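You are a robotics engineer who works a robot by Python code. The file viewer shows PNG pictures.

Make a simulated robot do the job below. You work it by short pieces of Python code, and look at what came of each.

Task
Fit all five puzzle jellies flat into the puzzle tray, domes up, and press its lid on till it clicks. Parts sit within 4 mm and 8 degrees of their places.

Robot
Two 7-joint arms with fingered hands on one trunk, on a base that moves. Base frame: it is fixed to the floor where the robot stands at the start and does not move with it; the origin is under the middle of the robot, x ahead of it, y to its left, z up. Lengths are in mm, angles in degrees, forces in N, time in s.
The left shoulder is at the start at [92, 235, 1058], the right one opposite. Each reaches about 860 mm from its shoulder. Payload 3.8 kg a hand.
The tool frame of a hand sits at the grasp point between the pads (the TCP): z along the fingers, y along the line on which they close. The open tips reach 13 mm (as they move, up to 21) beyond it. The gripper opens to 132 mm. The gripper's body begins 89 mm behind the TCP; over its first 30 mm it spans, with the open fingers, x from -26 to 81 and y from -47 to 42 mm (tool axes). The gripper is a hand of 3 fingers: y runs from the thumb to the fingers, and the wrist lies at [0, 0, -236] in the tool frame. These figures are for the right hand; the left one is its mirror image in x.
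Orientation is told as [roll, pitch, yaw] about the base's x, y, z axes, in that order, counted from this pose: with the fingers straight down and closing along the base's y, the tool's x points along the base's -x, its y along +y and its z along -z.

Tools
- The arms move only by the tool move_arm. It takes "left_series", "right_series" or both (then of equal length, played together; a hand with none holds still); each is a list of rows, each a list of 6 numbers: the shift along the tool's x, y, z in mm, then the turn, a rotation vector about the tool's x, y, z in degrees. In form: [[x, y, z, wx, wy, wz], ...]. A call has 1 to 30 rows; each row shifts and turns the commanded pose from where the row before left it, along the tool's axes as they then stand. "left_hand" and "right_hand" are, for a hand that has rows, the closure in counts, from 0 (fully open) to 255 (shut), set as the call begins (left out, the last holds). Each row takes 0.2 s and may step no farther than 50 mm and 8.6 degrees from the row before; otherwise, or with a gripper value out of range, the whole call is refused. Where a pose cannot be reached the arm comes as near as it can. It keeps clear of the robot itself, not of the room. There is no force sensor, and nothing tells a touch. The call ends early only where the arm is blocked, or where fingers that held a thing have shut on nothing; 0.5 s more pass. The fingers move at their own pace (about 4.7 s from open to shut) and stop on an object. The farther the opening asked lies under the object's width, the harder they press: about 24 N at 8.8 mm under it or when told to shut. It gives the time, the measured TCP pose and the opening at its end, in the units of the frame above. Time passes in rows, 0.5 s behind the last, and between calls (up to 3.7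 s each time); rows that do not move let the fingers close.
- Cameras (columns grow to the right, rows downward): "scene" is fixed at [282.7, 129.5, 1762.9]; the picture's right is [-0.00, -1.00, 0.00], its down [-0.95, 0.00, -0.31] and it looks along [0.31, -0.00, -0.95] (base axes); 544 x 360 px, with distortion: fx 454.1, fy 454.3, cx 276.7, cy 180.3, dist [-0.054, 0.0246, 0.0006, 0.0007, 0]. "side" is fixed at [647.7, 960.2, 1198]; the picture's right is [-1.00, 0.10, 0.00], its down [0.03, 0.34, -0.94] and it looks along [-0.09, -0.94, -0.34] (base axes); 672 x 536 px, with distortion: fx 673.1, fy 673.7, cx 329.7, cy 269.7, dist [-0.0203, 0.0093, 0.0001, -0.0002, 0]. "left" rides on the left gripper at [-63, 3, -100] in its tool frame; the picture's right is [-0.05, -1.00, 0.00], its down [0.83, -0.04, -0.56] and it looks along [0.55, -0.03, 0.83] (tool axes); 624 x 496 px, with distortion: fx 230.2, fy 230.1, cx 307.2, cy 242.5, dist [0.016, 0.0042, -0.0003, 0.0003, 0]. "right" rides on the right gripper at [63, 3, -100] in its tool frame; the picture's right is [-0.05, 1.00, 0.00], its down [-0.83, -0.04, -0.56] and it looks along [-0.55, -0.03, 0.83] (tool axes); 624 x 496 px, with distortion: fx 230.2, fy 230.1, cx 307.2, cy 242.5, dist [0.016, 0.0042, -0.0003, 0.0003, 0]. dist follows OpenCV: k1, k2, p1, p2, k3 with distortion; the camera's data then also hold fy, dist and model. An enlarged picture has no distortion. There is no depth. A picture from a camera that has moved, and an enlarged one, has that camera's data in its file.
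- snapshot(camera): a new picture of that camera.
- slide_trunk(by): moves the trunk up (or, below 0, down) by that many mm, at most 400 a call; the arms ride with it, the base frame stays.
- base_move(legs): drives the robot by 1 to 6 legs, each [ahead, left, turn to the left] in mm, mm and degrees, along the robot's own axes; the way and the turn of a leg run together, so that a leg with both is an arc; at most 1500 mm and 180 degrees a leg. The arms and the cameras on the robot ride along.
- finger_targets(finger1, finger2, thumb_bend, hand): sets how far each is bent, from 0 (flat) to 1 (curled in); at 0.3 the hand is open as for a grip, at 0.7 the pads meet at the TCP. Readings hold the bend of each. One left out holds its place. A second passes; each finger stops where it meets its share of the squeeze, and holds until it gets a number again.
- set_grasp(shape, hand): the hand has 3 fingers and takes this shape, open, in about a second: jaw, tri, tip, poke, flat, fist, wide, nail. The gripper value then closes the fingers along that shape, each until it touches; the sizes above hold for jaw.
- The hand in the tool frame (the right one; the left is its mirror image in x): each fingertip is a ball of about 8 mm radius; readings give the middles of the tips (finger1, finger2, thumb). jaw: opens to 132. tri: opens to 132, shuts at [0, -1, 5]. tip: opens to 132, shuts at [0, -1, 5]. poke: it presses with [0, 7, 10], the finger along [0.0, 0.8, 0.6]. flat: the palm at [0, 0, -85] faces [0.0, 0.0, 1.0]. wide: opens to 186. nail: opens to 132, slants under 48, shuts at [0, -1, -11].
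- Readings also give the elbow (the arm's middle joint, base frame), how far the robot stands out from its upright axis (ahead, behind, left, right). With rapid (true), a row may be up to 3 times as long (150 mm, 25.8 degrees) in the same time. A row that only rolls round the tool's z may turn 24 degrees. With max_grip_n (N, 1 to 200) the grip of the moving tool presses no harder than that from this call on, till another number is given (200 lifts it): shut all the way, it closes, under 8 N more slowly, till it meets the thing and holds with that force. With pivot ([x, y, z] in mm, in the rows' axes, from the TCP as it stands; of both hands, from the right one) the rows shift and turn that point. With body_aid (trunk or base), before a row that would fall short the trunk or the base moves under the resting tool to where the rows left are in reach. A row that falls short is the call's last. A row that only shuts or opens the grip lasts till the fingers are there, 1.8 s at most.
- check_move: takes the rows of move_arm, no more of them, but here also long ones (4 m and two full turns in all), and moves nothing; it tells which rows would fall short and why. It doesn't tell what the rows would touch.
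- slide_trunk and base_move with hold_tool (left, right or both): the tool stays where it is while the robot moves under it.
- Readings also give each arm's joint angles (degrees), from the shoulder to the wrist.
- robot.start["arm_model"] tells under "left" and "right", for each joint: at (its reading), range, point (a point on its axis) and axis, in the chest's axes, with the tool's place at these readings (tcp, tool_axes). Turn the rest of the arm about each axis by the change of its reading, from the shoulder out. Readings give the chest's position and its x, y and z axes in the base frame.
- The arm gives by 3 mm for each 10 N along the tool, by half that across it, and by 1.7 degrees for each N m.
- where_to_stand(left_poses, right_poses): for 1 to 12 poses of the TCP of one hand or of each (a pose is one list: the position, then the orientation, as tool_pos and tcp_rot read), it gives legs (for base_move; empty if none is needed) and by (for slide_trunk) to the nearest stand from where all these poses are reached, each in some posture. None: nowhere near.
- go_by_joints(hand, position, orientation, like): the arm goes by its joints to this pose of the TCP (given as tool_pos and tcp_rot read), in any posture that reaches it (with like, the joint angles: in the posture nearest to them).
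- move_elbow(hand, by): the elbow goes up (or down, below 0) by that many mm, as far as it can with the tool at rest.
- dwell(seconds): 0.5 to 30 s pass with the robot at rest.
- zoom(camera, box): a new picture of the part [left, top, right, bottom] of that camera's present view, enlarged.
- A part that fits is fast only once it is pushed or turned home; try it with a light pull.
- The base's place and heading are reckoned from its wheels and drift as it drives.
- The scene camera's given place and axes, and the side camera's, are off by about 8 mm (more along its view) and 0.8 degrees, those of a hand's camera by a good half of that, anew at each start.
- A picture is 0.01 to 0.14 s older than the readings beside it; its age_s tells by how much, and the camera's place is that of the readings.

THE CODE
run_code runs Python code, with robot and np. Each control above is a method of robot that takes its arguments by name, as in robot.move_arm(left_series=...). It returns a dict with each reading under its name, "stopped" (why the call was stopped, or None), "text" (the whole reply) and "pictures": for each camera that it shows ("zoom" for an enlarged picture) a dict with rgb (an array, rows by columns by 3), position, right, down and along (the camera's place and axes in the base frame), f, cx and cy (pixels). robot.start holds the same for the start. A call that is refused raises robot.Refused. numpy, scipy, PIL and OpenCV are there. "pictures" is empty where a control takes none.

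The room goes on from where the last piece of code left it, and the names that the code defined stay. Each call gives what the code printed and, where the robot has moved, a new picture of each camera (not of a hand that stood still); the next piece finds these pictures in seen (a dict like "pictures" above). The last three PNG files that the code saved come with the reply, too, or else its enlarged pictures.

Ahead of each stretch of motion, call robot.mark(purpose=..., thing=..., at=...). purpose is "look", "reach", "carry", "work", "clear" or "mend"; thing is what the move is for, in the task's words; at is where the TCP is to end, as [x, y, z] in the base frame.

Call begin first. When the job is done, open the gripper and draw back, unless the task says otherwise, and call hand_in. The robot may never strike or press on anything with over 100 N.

Request:
begin()

```text
The code runs in /workdir/runs/start0.
t: 0.0
left_tool_pos: [455.2, 257.3, 1000.5]
left_tcp_rot: [0.0, 0.0, 0.0]
left_opening: 132.2
left_shape: jaw
left_bend: [0.3, 0.3, 0.3]
left_fingertips: [[-12.4, 73.7, 5.2], [12.2, 73.9, 5.3], [0.6, -74.8, 4.6]]
left_joint angles: [103.4, 78.0, -39.5, 109.7, -73.7, 115.2, -28.7]
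left_elbow: [304.4, 477.1, 1100.2]
right_tool_pos: [361.5, -86.2, 1001.4]
right_tcp_rot: [0.0, 0.0, 0.0]
right_opening: 132.1
right_shape: jaw
right_bend: [0.3, 0.3, 0.3]
right_fingertips: [[12.2, 74.7, 5.4], [-12.1, 73.6, 4.4], [0.0, -74.5, 3.7]]
right_joint angles: [118.6, 55.0, -47.7, 122.0, 114.1, -109.8, 10.0]
right_elbow: [382.8, -363.0, 1125.1]
trunk travel left (down, up): [-357.0, 125.0]
robot x, y, heading: [2.5, -3.2, -0.3]
stands out: [543.0, 280.0, 551.0, 434.0]
chest position: [45.0, 1.0, 1056.0]
chest axes: [[0.8789, 0.0, -0.477], [0.0, 1.0, 0.0], [0.477, 0.0, 0.8789]]
at 0 s; pictures: scene, right, left, side
```

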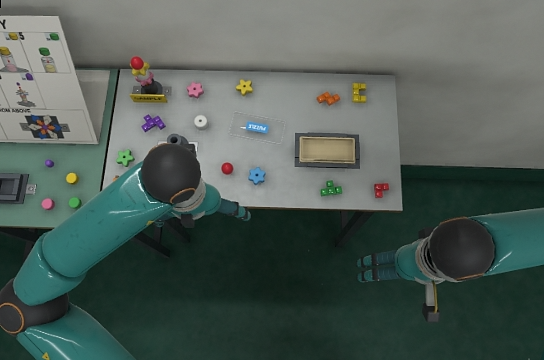

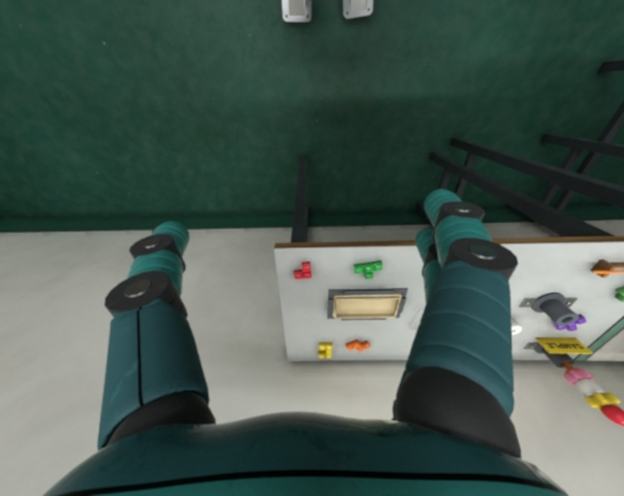

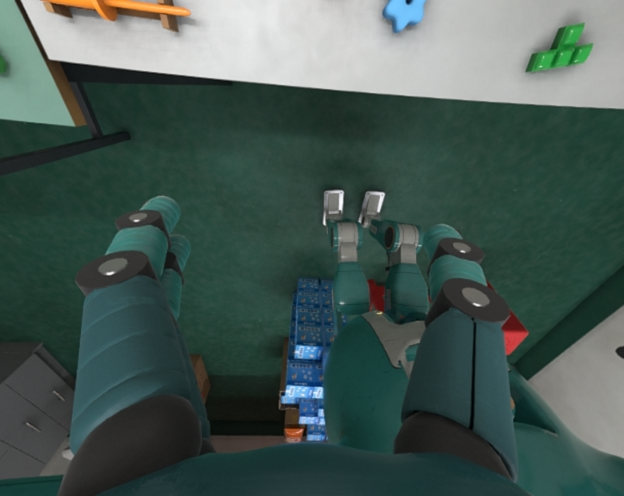

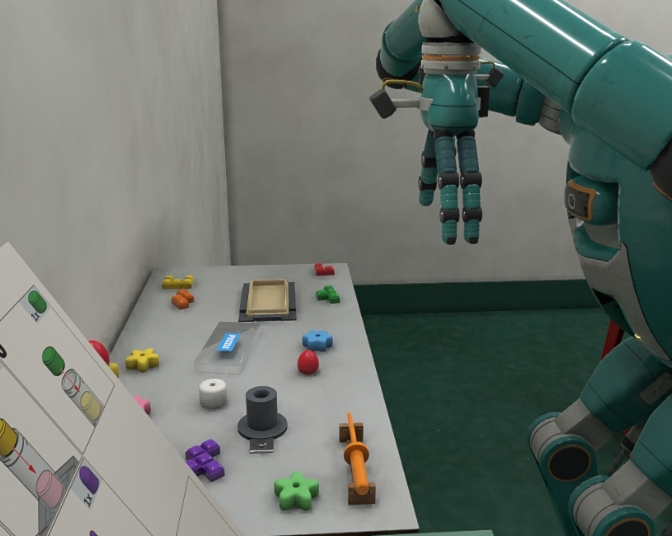

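```python
from PIL import Image
import cv2, json
print({k:(v if k not in('pictures','text') else None) for k,v in robot.start.items()})
for k,v in robot.start['pictures'].items():
    print(k,{a:b for a,b in v.items() if a!='rgb'})
def Z(cam,box,name=None):
    r=robot.zoom(camera=cam,box=box)
    p=r['pictures']['zoom']
    if name: Image.fromarray(p['rgb']).save(name)
    return p
z1=Z('scene',[280,70,410,210],'z1.png')
z2=Z('scene',[100,50,290,210],'z2.png')
z3=Z('side',[140,240,370,390],'z3.png')
print({a:b for a,b in z1.items() if a!='rgb'}, z1['rgb'].shape)
```

```text
{'stopped': None, 'text': None, 't': 0.0, 'left_tool_pos': [455.2, 257.3, 1000.5], 'left_tcp_rot': [0.0, 0.0, 0.0], 'left_opening': 132.2, 'left_shape': 'jaw', 'left_bend': [0.3, 0.3, 0.3], 'left_fingertips': [[-12.4, 73.7, 5.2], [12.2, 73.9, 5.3], [0.6, -74.8, 4.6]], 'left_joint angles': [103.4, 78.0, -39.5, 109.7, -73.7, 115.2, -28.7], 'left_elbow': [304.4, 477.1, 1100.2], 'right_tool_pos': [361.5, -86.2, 1001.4], 'right_tcp_rot': [0.0, 0.0, 0.0], 'right_opening': 132.1, 'right_shape': 'jaw', 'right_bend': [0.3, 0.3, 0.3], 'right_fingertips': [[12.2, 74.7, 5.4], [-12.1, 73.6, 4.4], [0.0, -74.5, 3.7]], 'right_joint angles': [118.6, 55.0, -47.7, 122.0, 114.1, -109.8, 10.0], 'right_elbow': [382.8, -363.0, 1125.1], 'trunk travel left (down, up)': [-357.0, 125.0], 'robot x, y, heading': [2.5, -3.2, -0.3], 'stands out': [543.0, 280.0, 551.0, 434.0], 'chest position': [45.0, 1.0, 1056.0], 'chest axes': [[0.8789, 0.0, -0.477], [0.0, 1.0, 0.0], [0.477, 0.0, 0.8789]], 'pictures': None, 'arm_model': {'left': {'at': [103.41, 77.97, -39.47, 109.66, -73.75, 115.16, -28.74], 'range': [[-66.0, 170.0], [-23.0, 147.0], [-147.0, 147.0], [2.0, 144.0], [-164.0, 164.0], [-115.0, 115.0], [-172.0, 172.0]], 'point': [[20.0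, 173.9, 0.0], [39.8, 235.5, 24.0], [85.8, 312.9, 59.4], [203.6, 477.0, 164.2], [237.6, 418.3, 237.2], [273.9, 257.7, 354.9], [300.2, 257.7, 306.6]], 'axis': [[0.0, -0.9553, -0.2955], [-0.2319, -0.2875, 0.9293], [-0.4749, -0.8003, -0.3661], [0.8028, -0.2235, -0.5528], [-0.1798, 0.7933, -0.5817], [0.7705, 0.4813, 0.4181], [-0.4771, 0.0004, 0.8788]], 'slides': [False, False, False, False, False, False, False], 'tcp': [386.7, 257.6, 147.2], 'tool_axes': [[-0.8788, -0.0005, -0.4771], [-0.0003, 1.0, -0.0006], [0.4771, -0.0004, -0.8788]]}, 'right': {'at': [118.65, 54.95, -47.65, 122.04, 114.15, -109.79, 10.02], 'range': [[-66.0, 170.0], [-23.0, 147.0], [-147.0, 147.0], [2.0, 144.0], [-164.0, 164.0], [-115.0, 115.0], [-172.0, 172.0]], 'point': [[20.0, -173.9, 0.0], [37.9, -234.0, 28.8], [105.0, -279.8, 81.3], [263.8, -362.9, 221.6], [253.3, -274.1, 265.6], [191.6, -86.5, 310.1], [217.8, -86.5, 261.8]], 'axis': [[0.0, -0.9553, 0.2955], [0.4794, -0.2593, -0.8384], [0.6938, -0.4731, 0.543], [-0.7163, -0.3755, 0.5881], [-0.305, 0.9266, 0.2201], [0.8657, 0.1734, 0.4696], [0.4768, 0.0003, -0.879]], 'slides': [False, False, False, False, False, False, False], 'tcp': [304.3, -86.5, 102.4], 'tool_axes': [[-0.879, 0.0006, -0.4768], [0.0004, 1.0, 0.0006], [0.4768, 0.0003, -0.879]]}}}
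scene {'position': array([ 282.7,  129.5, 1762.9]), 'right': array([-0.004, -1.   ,  0.   ]), 'down': array([-0.9522,  0.0038, -0.3056]), 'along': array([ 0.3056, -0.0012, -0.9522]), 'f': 454.1, 'cx': 276.7, 'cy': 180.3, 'fy': 454.3, 'dist': array([-0.054 ,  0.0246,  0.0006,  0.0007,  0.    ]), 'model': 'radial', 'age_s': 0.082}
right {'position': array([ 298.6,  -81.7, 1101.2]), 'right': array([ 5.340e-02,  9.986e-01, -6.000e-04]), 'down': array([ 0.8303, -0.0441,  0.5556]), 'along': array([ 0.5548, -0.0301, -0.8315]), 'f': 230.2, 'cx': 307.2, 'cy': 242.5, 'fy': 230.1, 'dist': array([ 0.016 ,  0.0042, -0.0003,  0.0003,  0.    ]), 'model': 'radial', 'age_s': 0.052}
left {'position': array([ 515.5,  261.7, 1099.7]), 'right': array([ 5.260e-02, -9.986e-01,  6.000e-04]), 'down': array([-0.8303, -0.0433,  0.5557]), 'along': array([-0.5549, -0.0297, -0.8314]), 'f': 230.2, 'cx': 307.2, 'cy': 242.5, 'fy': 230.1, 'dist': array([ 0.016 ,  0.0042, -0.0003,  0.0003,  0.    ]), 'model': 'radial', 'age_s': 0.048}
side {'position': array([ 647.7,  960.2, 1198. ]), 'right': array([-0.9953,  0.0967,  0.    ]), 'down': array([ 0.0331,  0.3406, -0.9396]), 'along': array([-0.0908, -0.9352, -0.3422]), 'f': 673.1, 'cx': 329.7, 'cy': 269.7, 'fy': 673.7, 'dist': array([-0.0203,  0.0093,  0.0001, -0.0002,  0.    ]), 'model': 'radial', 'age_s': 0.102}
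{'position': array([ 282.7,  129.5, 1762.9]), 'right': array([-0.004, -1.   ,  0.   ]), 'down': array([-0.9522,  0.0038, -0.3056]), 'along': array([ 0.3056, -0.0012, -0.9522]), 'f': 1155.7, 'cx': 96.9, 'cy': 282.5, 'age_s': 0.082} (358, 544, 3)
at 0 s; pictures: z1.png, z2.png, z3.png
```

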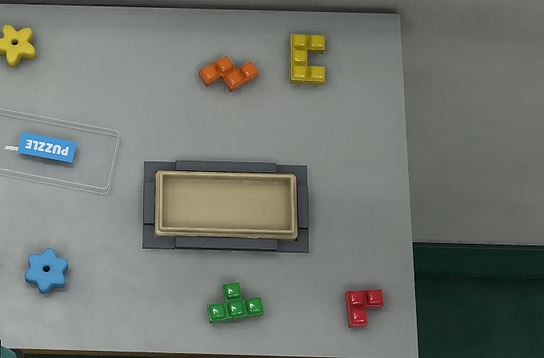

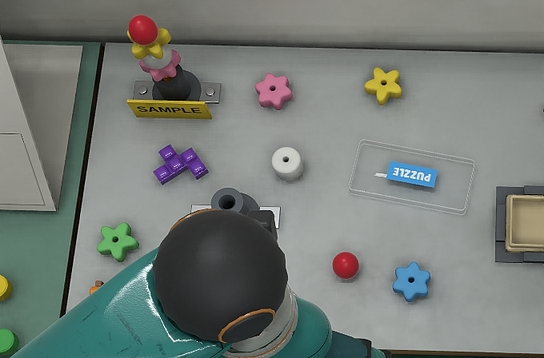

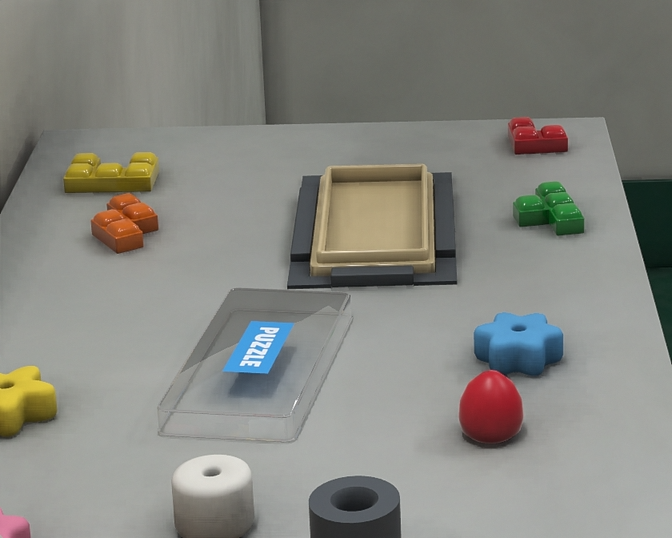

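```python
def sq(cx,cy,w,cam='scene'):
    ar={'scene':360/544,'side':536/672,'left':496/624,'right':496/624}[cam]
    return [int(cx-w/2),int(cy-w*ar/2),int(cx+w/2),int(cy+w*ar/2)]
zs={}
zs['tray']=Z('scene',sq(327,150,90))
zs['yo']=Z('scene',sq(343,96,90))
zs['gr']=Z('scene',sq(356,188,90))
zs['p']=Z('scene',sq(153,123,90))
zs['lid']=Z('scene',sq(257,128,90))
def up(a,k=2): return cv2.resize(a,None,fx=k,fy=k,interpolation=cv2.INTER_CUBIC)
Image.fromarray(np.vstack([up(zs['tray']['rgb']),up(zs['lid']['rgb'])])).save('a.png')
Image.fromarray(np.vstack([up(zs['yo']['rgb']),up(zs['gr']['rgb'])])).save('b.png')
Image.fromarray(up(zs['p']['rgb'])).save('c.png')
for k,v in zs.items(): print(k,v['f'],v['cx'],v['cy'],v['rgb'].shape)
```

```text
tray 2738.2 -32.3 365.3 (358, 544, 3)
yo 2725.7 -128.2 690.3 (358, 544, 3)
gr 2730.7 -206.2 136.0 (358, 544, 3)
p 2698.4 1012.6 525.2 (358, 544, 3)
lid 2735.8 391.2 497.8 (358, 544, 3)
at 0 s; pictures: a.png, b.png, c.png
```

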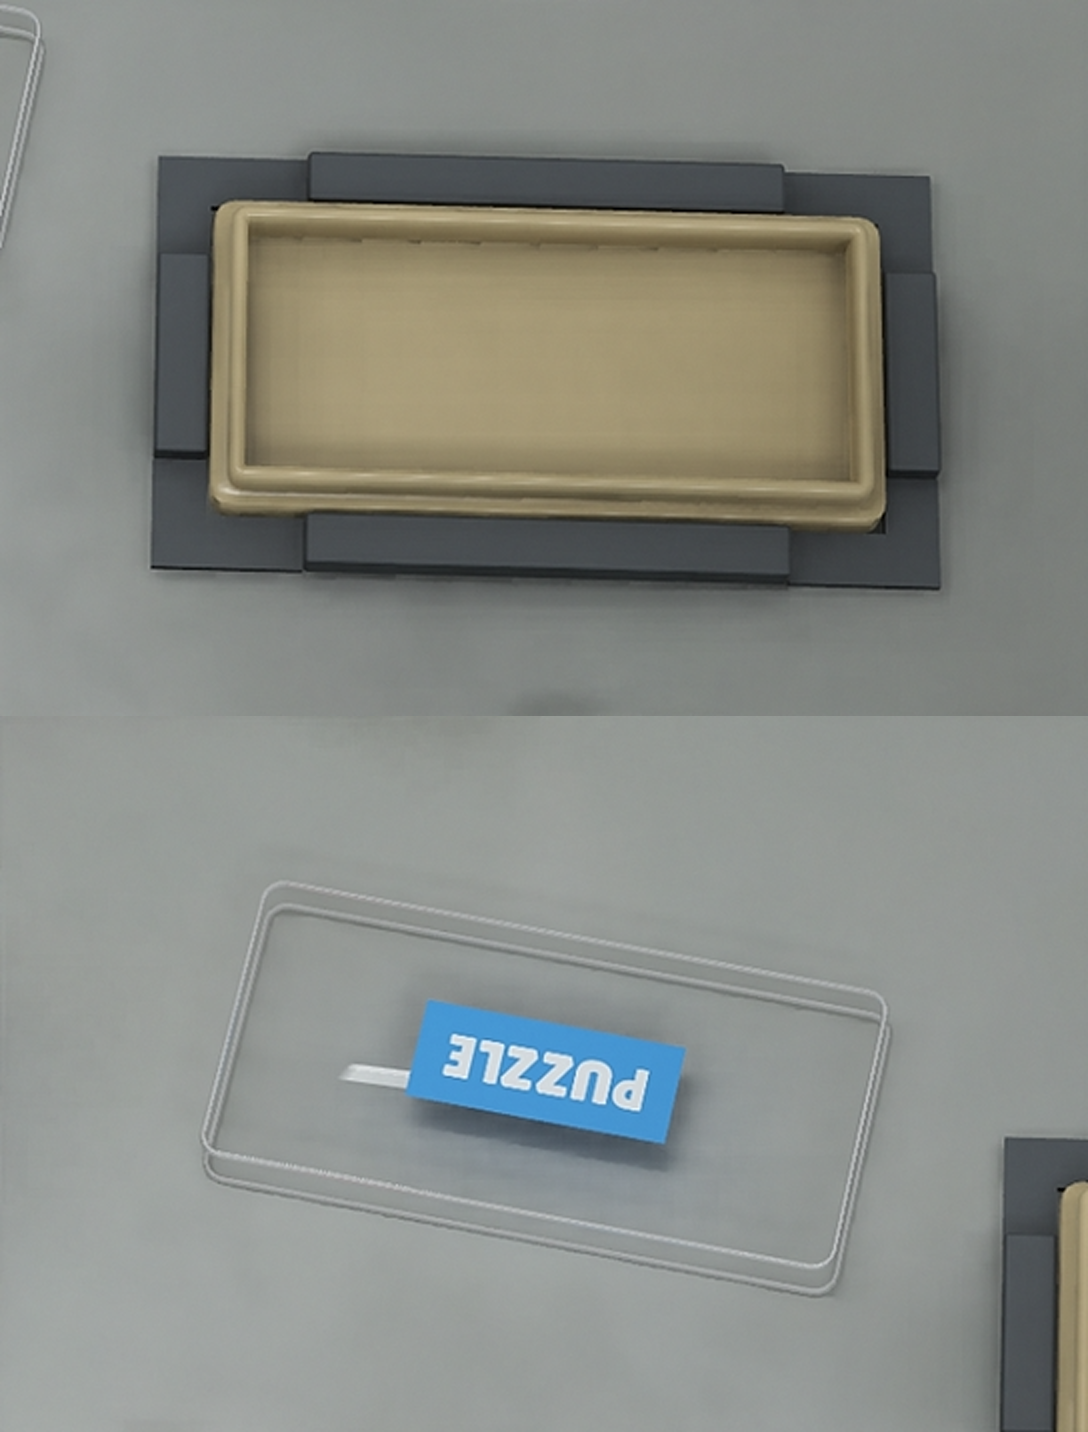

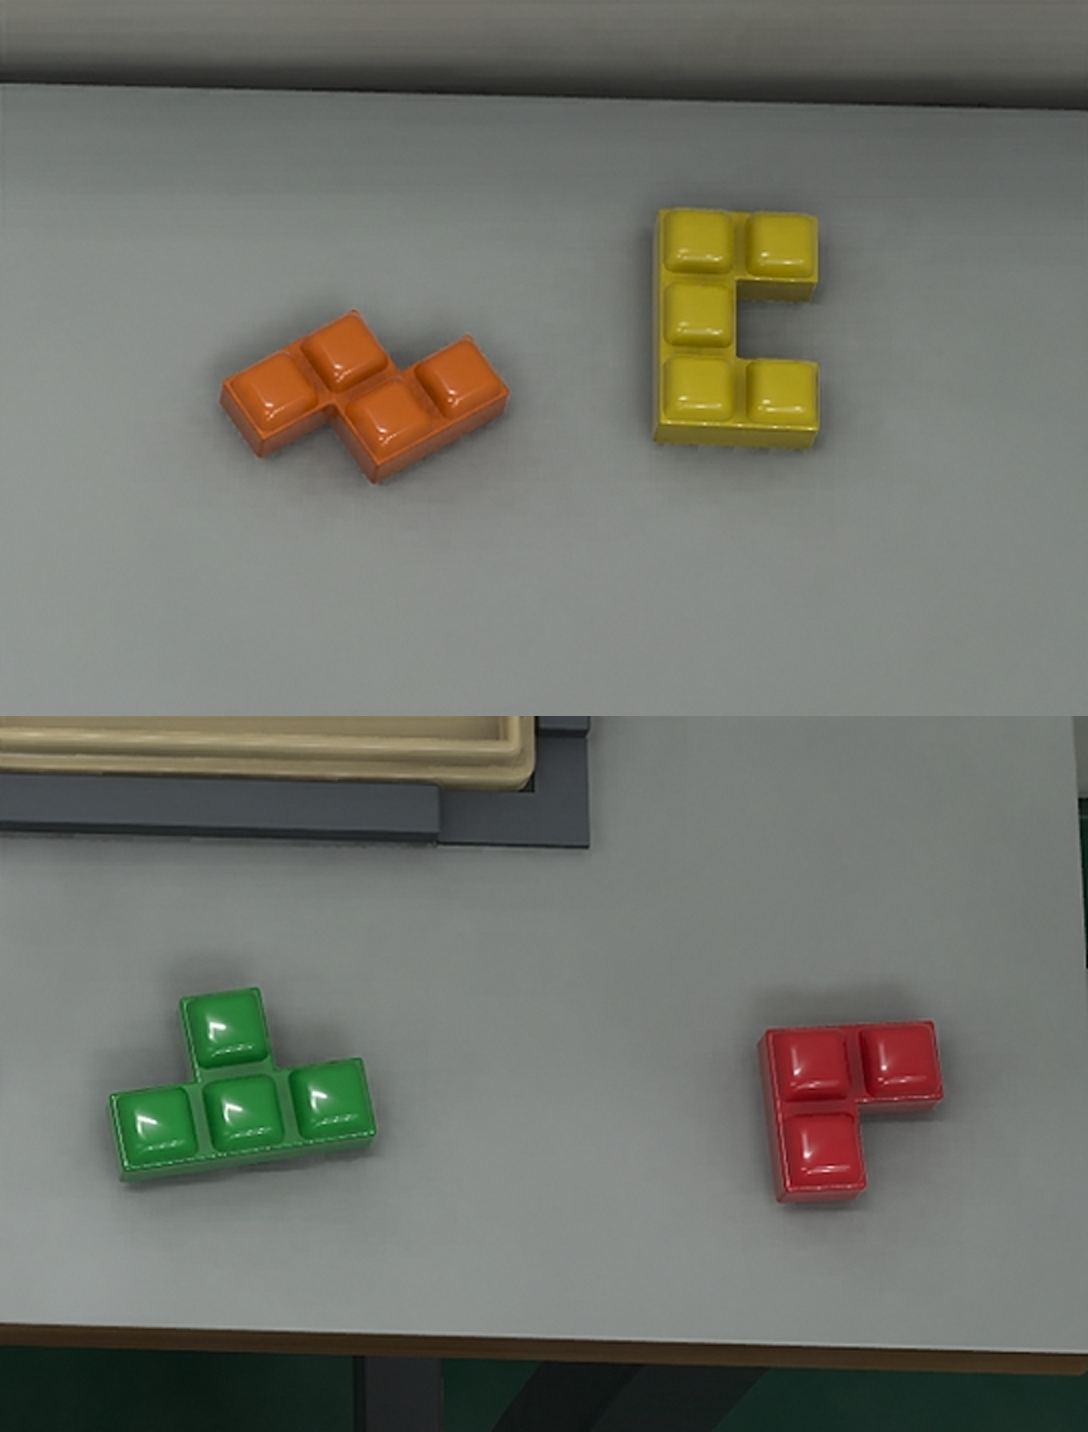

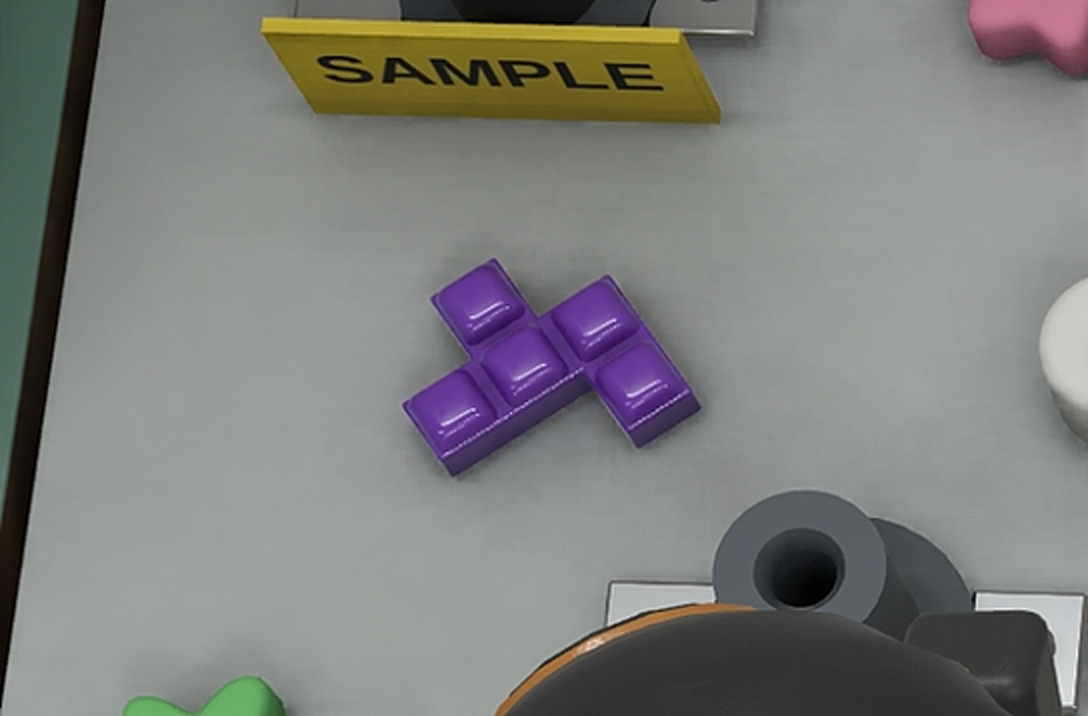

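```python
zs['s_tray']=Z('side',sq(267,298,112,'side'))
zs['s_lid']=Z('side',sq(228,345,112,'side'))
zs['s_yo']=Z('side',sq(185,290,112,'side'))
zs['s_gr']=Z('side',sq(325,285,112,'side'))
zs['s_p']=Z('side',sq(205,458,112,'side'))
zs['r_tray']=Z('right',sq(355,310,150,'right'))
zs['l_g']=Z('left',sq(558,50,110,'left'))
Image.fromarray(np.hstack([up(zs['s_tray']['rgb'],1.5),up(zs['s_lid']['rgb'],1.5)])).save('a.png')
Image.fromarray(np.vstack([np.hstack([zs['s_yo']['rgb'],zs['s_gr']['rgb']]),np.hstack([zs['s_p']['rgb'],cv2.resize(zs['l_g']['rgb'],(672,536))])])).save('b.png')
Image.fromarray(up(zs['r_tray']['rgb'])).save('c.png')
for k,v in zs.items(): print(k,v['f'],v['cx'],v['cy'],v['rgb'].shape)
```

```text
Traceback (most recent call last):
  File "code3", line 10, in <module>
    Image.fromarray(np.vstack([np.hstack([zs['s_yo']['rgb'],zs['s_gr']['rgb']]),np.hstack([zs['s_p']['rgb'],cv2.resize(zs['l_g']['rgb'],(672,536))])])).save('b.png')
                                                                                ~~~~~~~~~^^^^^^^^^^^^^^^^^^^^^^^^^^^^^^^^^^^^^^^^^^^^^^^^^^^^^^^^^^^
ValueError: all the input array dimensions except for the concatenation axis must match exactly, but along dimension 0, the array at index 0 has size 538 and the array at index 1 has size 536
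at 0 s; pictures: none, as the robot has not moved
```

```python
Image.fromarray(np.hstack([up(zs['s_tray']['rgb'],1),up(zs['s_lid']['rgb'],1)])).save('a.png')
Image.fromarray(np.vstack([np.hstack([zs['s_yo']['rgb'],zs['s_gr']['rgb']]),np.hstack([zs['s_p']['rgb'],cv2.resize(zs['l_g']['rgb'],(672,538))])])).save('b.png')
Image.fromarray(up(zs['r_tray']['rgb'])).save('c.png')
for k,v in zs.items(): print(k,v['f'],v['cx'],v['cy'],v['rgb'].shape)
```

```text
tray 2738.2 -32.3 365.3 (358, 544, 3)
yo 2725.7 -128.2 690.3 (358, 544, 3)
gr 2730.7 -206.2 136.0 (358, 544, 3)
p 2698.4 1012.6 525.2 (358, 544, 3)
lid 2735.8 391.2 497.8 (358, 544, 3)
s_tray 4034.7 712.0 101.9 (538, 672, 3)
s_lid 4031.8 945.8 -179.5 (538, 672, 3)
s_yo 4028.8 1203.1 150.1 (538, 672, 3)
s_gr 4037.8 363.9 180.1 (538, 672, 3)
s_p 4019.9 1082.6 -854.7 (538, 672, 3)
r_tray 962.3 113.5 -30.7 (497, 624, 3)
l_g 1340.7 -1084.5 1325.6 (497, 624, 3)
at 0 s; pictures: a.png, b.png, c.png
```

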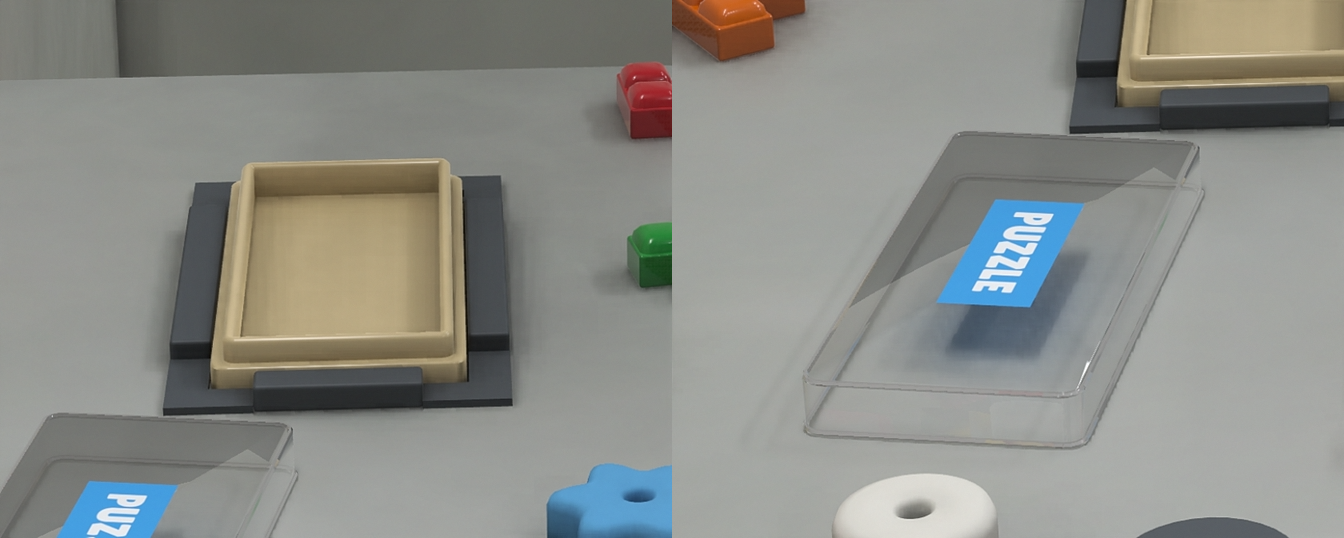

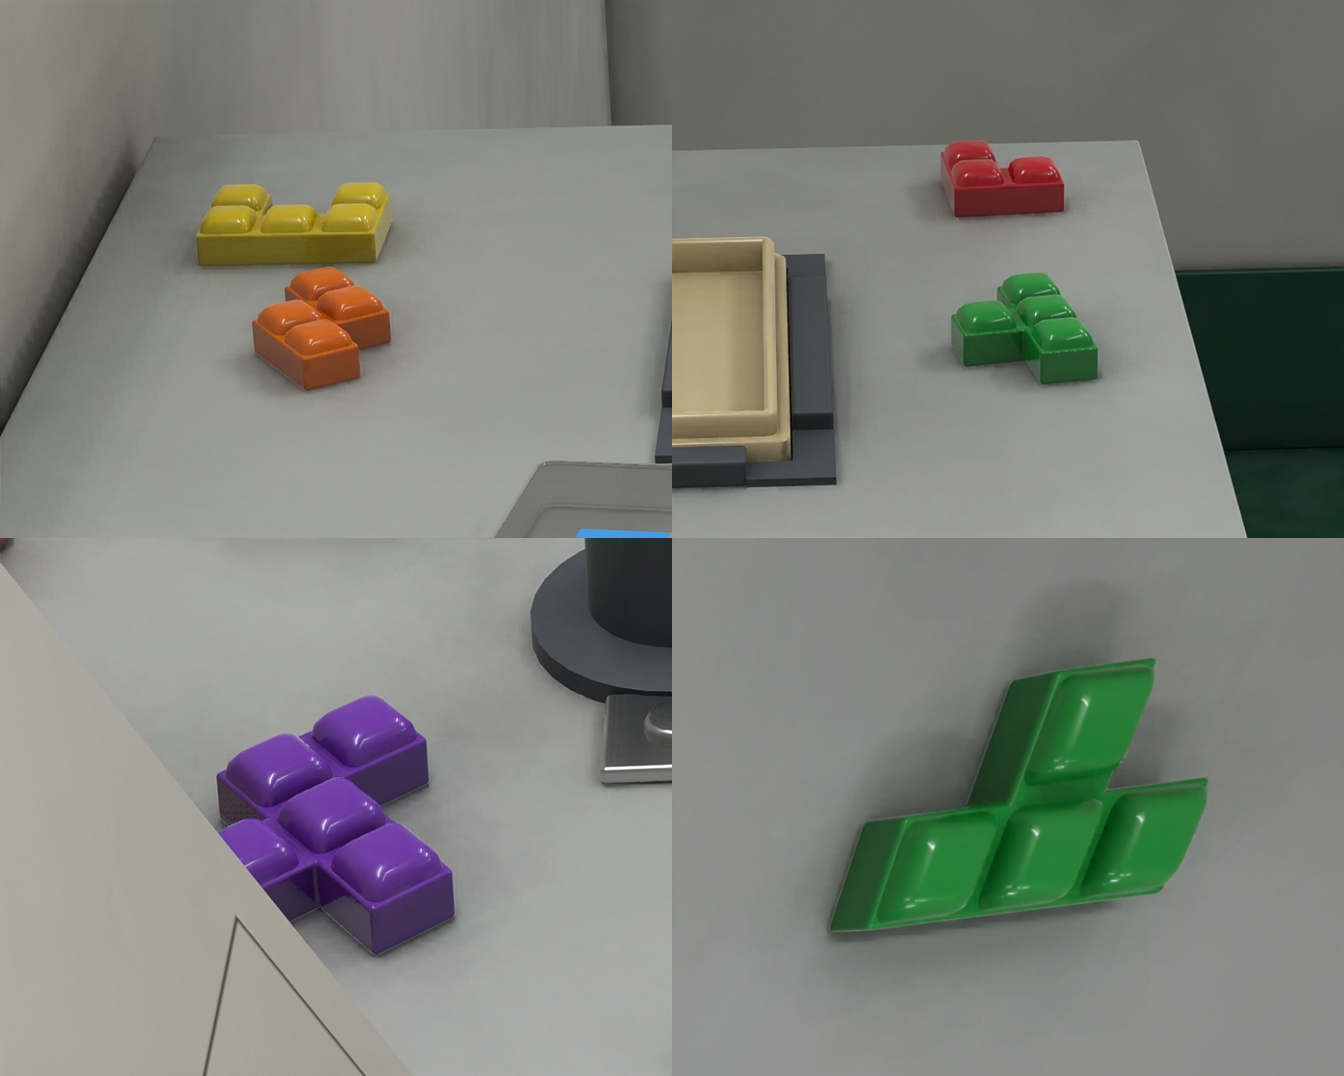

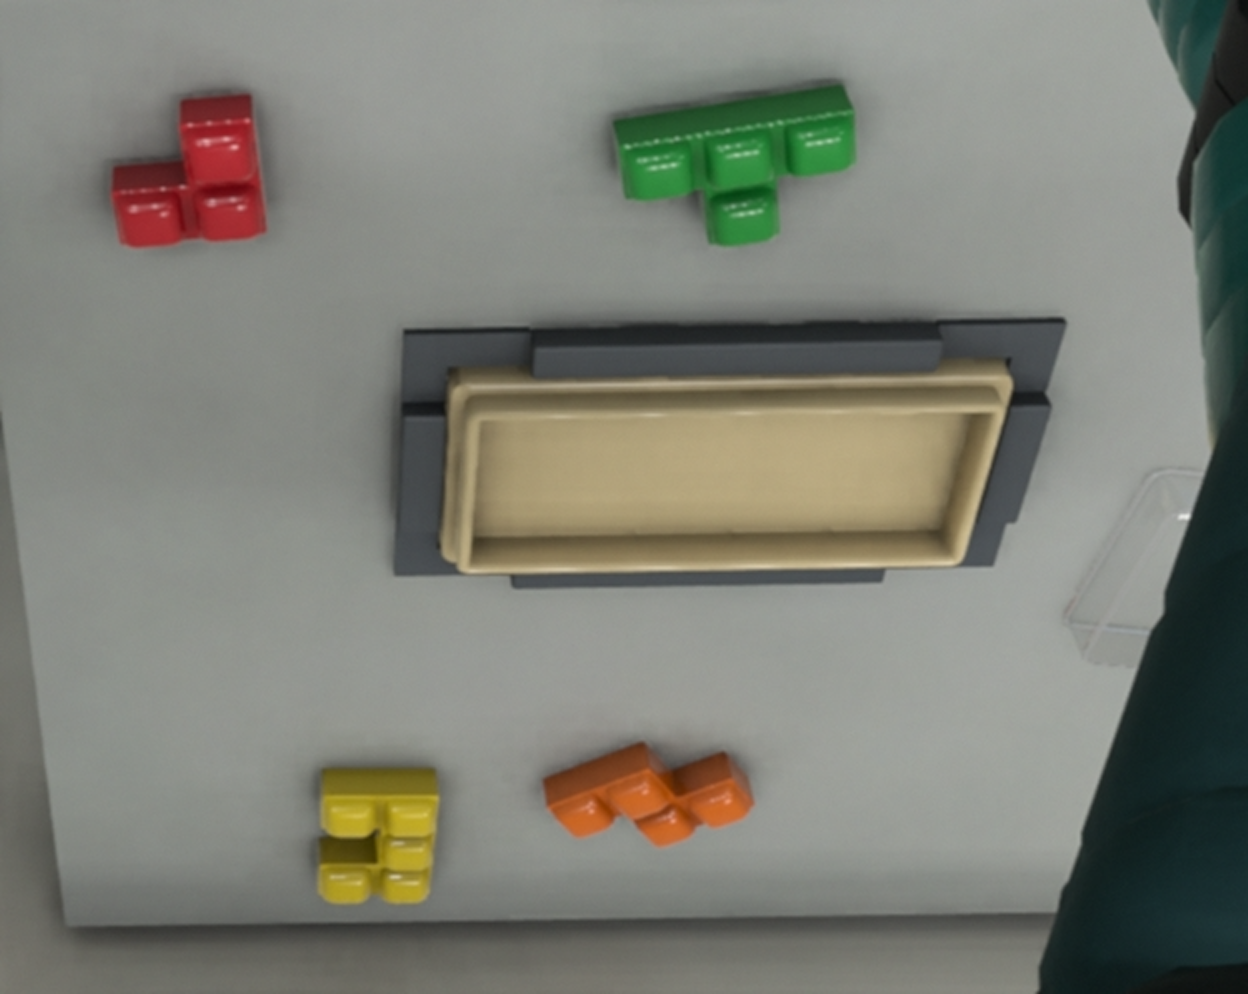

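```python
from scipy.spatial.transform import Rotation as Rot
from scipy.optimize import least_squares
def camR(p): 
    R=np.array([p['right'],p['down'],p['along']]).T
    u,s,vt=np.linalg.svd(R); return u@vt
def ray(p,uv,k=1):
    u=(uv[0]+0.5)/k-0.5; v=(uv[1]+0.5)/k-0.5
    d=camR(p)@np.array([(u-p['cx'])/p['f'],(v-p['cy'])/p['f'],1]); return np.array(p['position']),d/np.linalg.norm(d)
def tri(rs):
    A=np.zeros((3,3));b=np.zeros(3)
    for o,d in rs:
        M=np.eye(3)-np.outer(d,d);A+=M;b+=M@o
    X=np.linalg.solve(A,b)
    return X,[np.linalg.norm(np.cross(X-o,d)) for o,d in rs]
np.set_printoptions(precision=2,suppress=True,linewidth=160)
for n,a,b,c in [('fl',(159,157),(164,408),(994,566)),('fr',(930,177),(195,183),(394,575)),('nr',(940,586),(500,176),(404,331)),('nl',(151,566),(512,399),(1065,321))]:
    rs=[ray(zs['tray'],a,2),ray(zs['s_tray'],b),ray(zs['r_tray'],c,2)]
    print(n,tri(rs),tri(rs[:2]))
# puzzle: cells in picture coordinates (col right, row down), seen from above
P={'U':[(0,0),(1,0),(0,1),(0,2),(1,2)],'Z':[(0,0),(1,0),(1,1),(2,1)],'T':[(1,0),(0,1),(1,1),(2,1)],'L':[(0,0),(1,0),(0,1)],'F':[(1,0),(0,1),(1,1),(2,1),(2,2)]}
def rots(c):
    out=[]
    for k in range(4):
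        m=min(x for x,y in c),min(y for x,y in c)
        n=frozenset((x-m[0],y-m[1]) for x,y in c)
        if n not in [o[1] for o in out]: out.append((k,n))
        c=[(y,-x) for x,y in c] # ccw on the picture
    return out
sols=[]
def rec(free,left,pl):
    if not left: sols.append(dict(pl));return
    t=min(free)
    for n in left:
        for k,c in rots(P[n]):
            a=min(c); cc={(x-a[0]+t[0],y-a[1]+t[1]) for x,y in c}
            if cc<=free: rec(free-cc,[l for l in left if l!=n],pl+[(n,(k,cc))])
rec({(x,y) for x in range(7) for y in range(3)},list(P),[])
for s in sols:
    for y in range(3): print(''.join(next(n for n in s if (x,y) in s[n][1]) for x in range(7)))
    print({n:s[n][0]*90 for n in s});print()
```

```text
fl (array([696.42,  83.68, 803.  ]), [np.float64(8.463930488475178), np.float64(4.573504340876291), np.float64(6.095684654225121)]) (array([696.97,  86.43, 808.88]), [np.float64(5.441982017207552), np.float64(5.441982017207486)])
fr (array([691.9 , -61.87, 803.4 ]), [np.float64(8.034567908605839), np.float64(4.1608363147255245), np.float64(6.218084619339619)]) (array([692.67, -59.05, 809.1 ]), [np.float64(5.000577378906641), np.float64(5.000577378906427)])
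nr (array([609.6 , -58.99, 803.45]), [np.float64(8.184692806693008), np.float64(3.9567234924962698), np.float64(6.321393430951181)]) (array([611.03, -55.87, 809.06]), [np.float64(4.956447097354963), np.float64(4.956447097354998)])
nl (array([614.36,  86.05, 802.65]), [np.float64(8.40612013201536), np.float64(4.524715522887003), np.float64(6.063825033715935)]) (array([615.39,  89.48, 808.68]), [np.float64(5.221447582949907), np.float64(5.221447582949927)])
UUFFZLL
UFFZZTL
UUFZTTT
{'U': 0, 'F': 90, 'Z': 90, 'T': 0, 'L': 270}

TTTZFUU
LTZZFFU
LLZFFUU
{'T': 180, 'L': 90, 'Z': 90, 'F': 270, 'U': 180}
at 0 s; pictures: none, as the robot has not moved
```

```python
zs['s_fing']=Z('side',sq(450,205,112,'side'))
zs['sc_rf']=Z('scene',sq(390,268,90))
zs['sc_lf']=Z('scene',sq(225,205,90))
zs['r_th']=Z('right',sq(155,260,110,'right'))
zs['r_f']=Z('right',sq(452,230,110,'right'))
Image.fromarray(up(zs['s_fing']['rgb'],2)).save('a.png')
Image.fromarray(np.vstack([np.hstack([zs['r_th']['rgb'],zs['r_f']['rgb']]),cv2.resize(np.hstack([zs['sc_rf']['rgb'],zs['sc_lf']['rgb']]),(1248,411))])).save('b.png')
Image.fromarray(up(zs['s_tray']['rgb'][130:440,140:540],3)).save('c.png')
```

```text
at 0 s; pictures: a.png, b.png, c.png
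```

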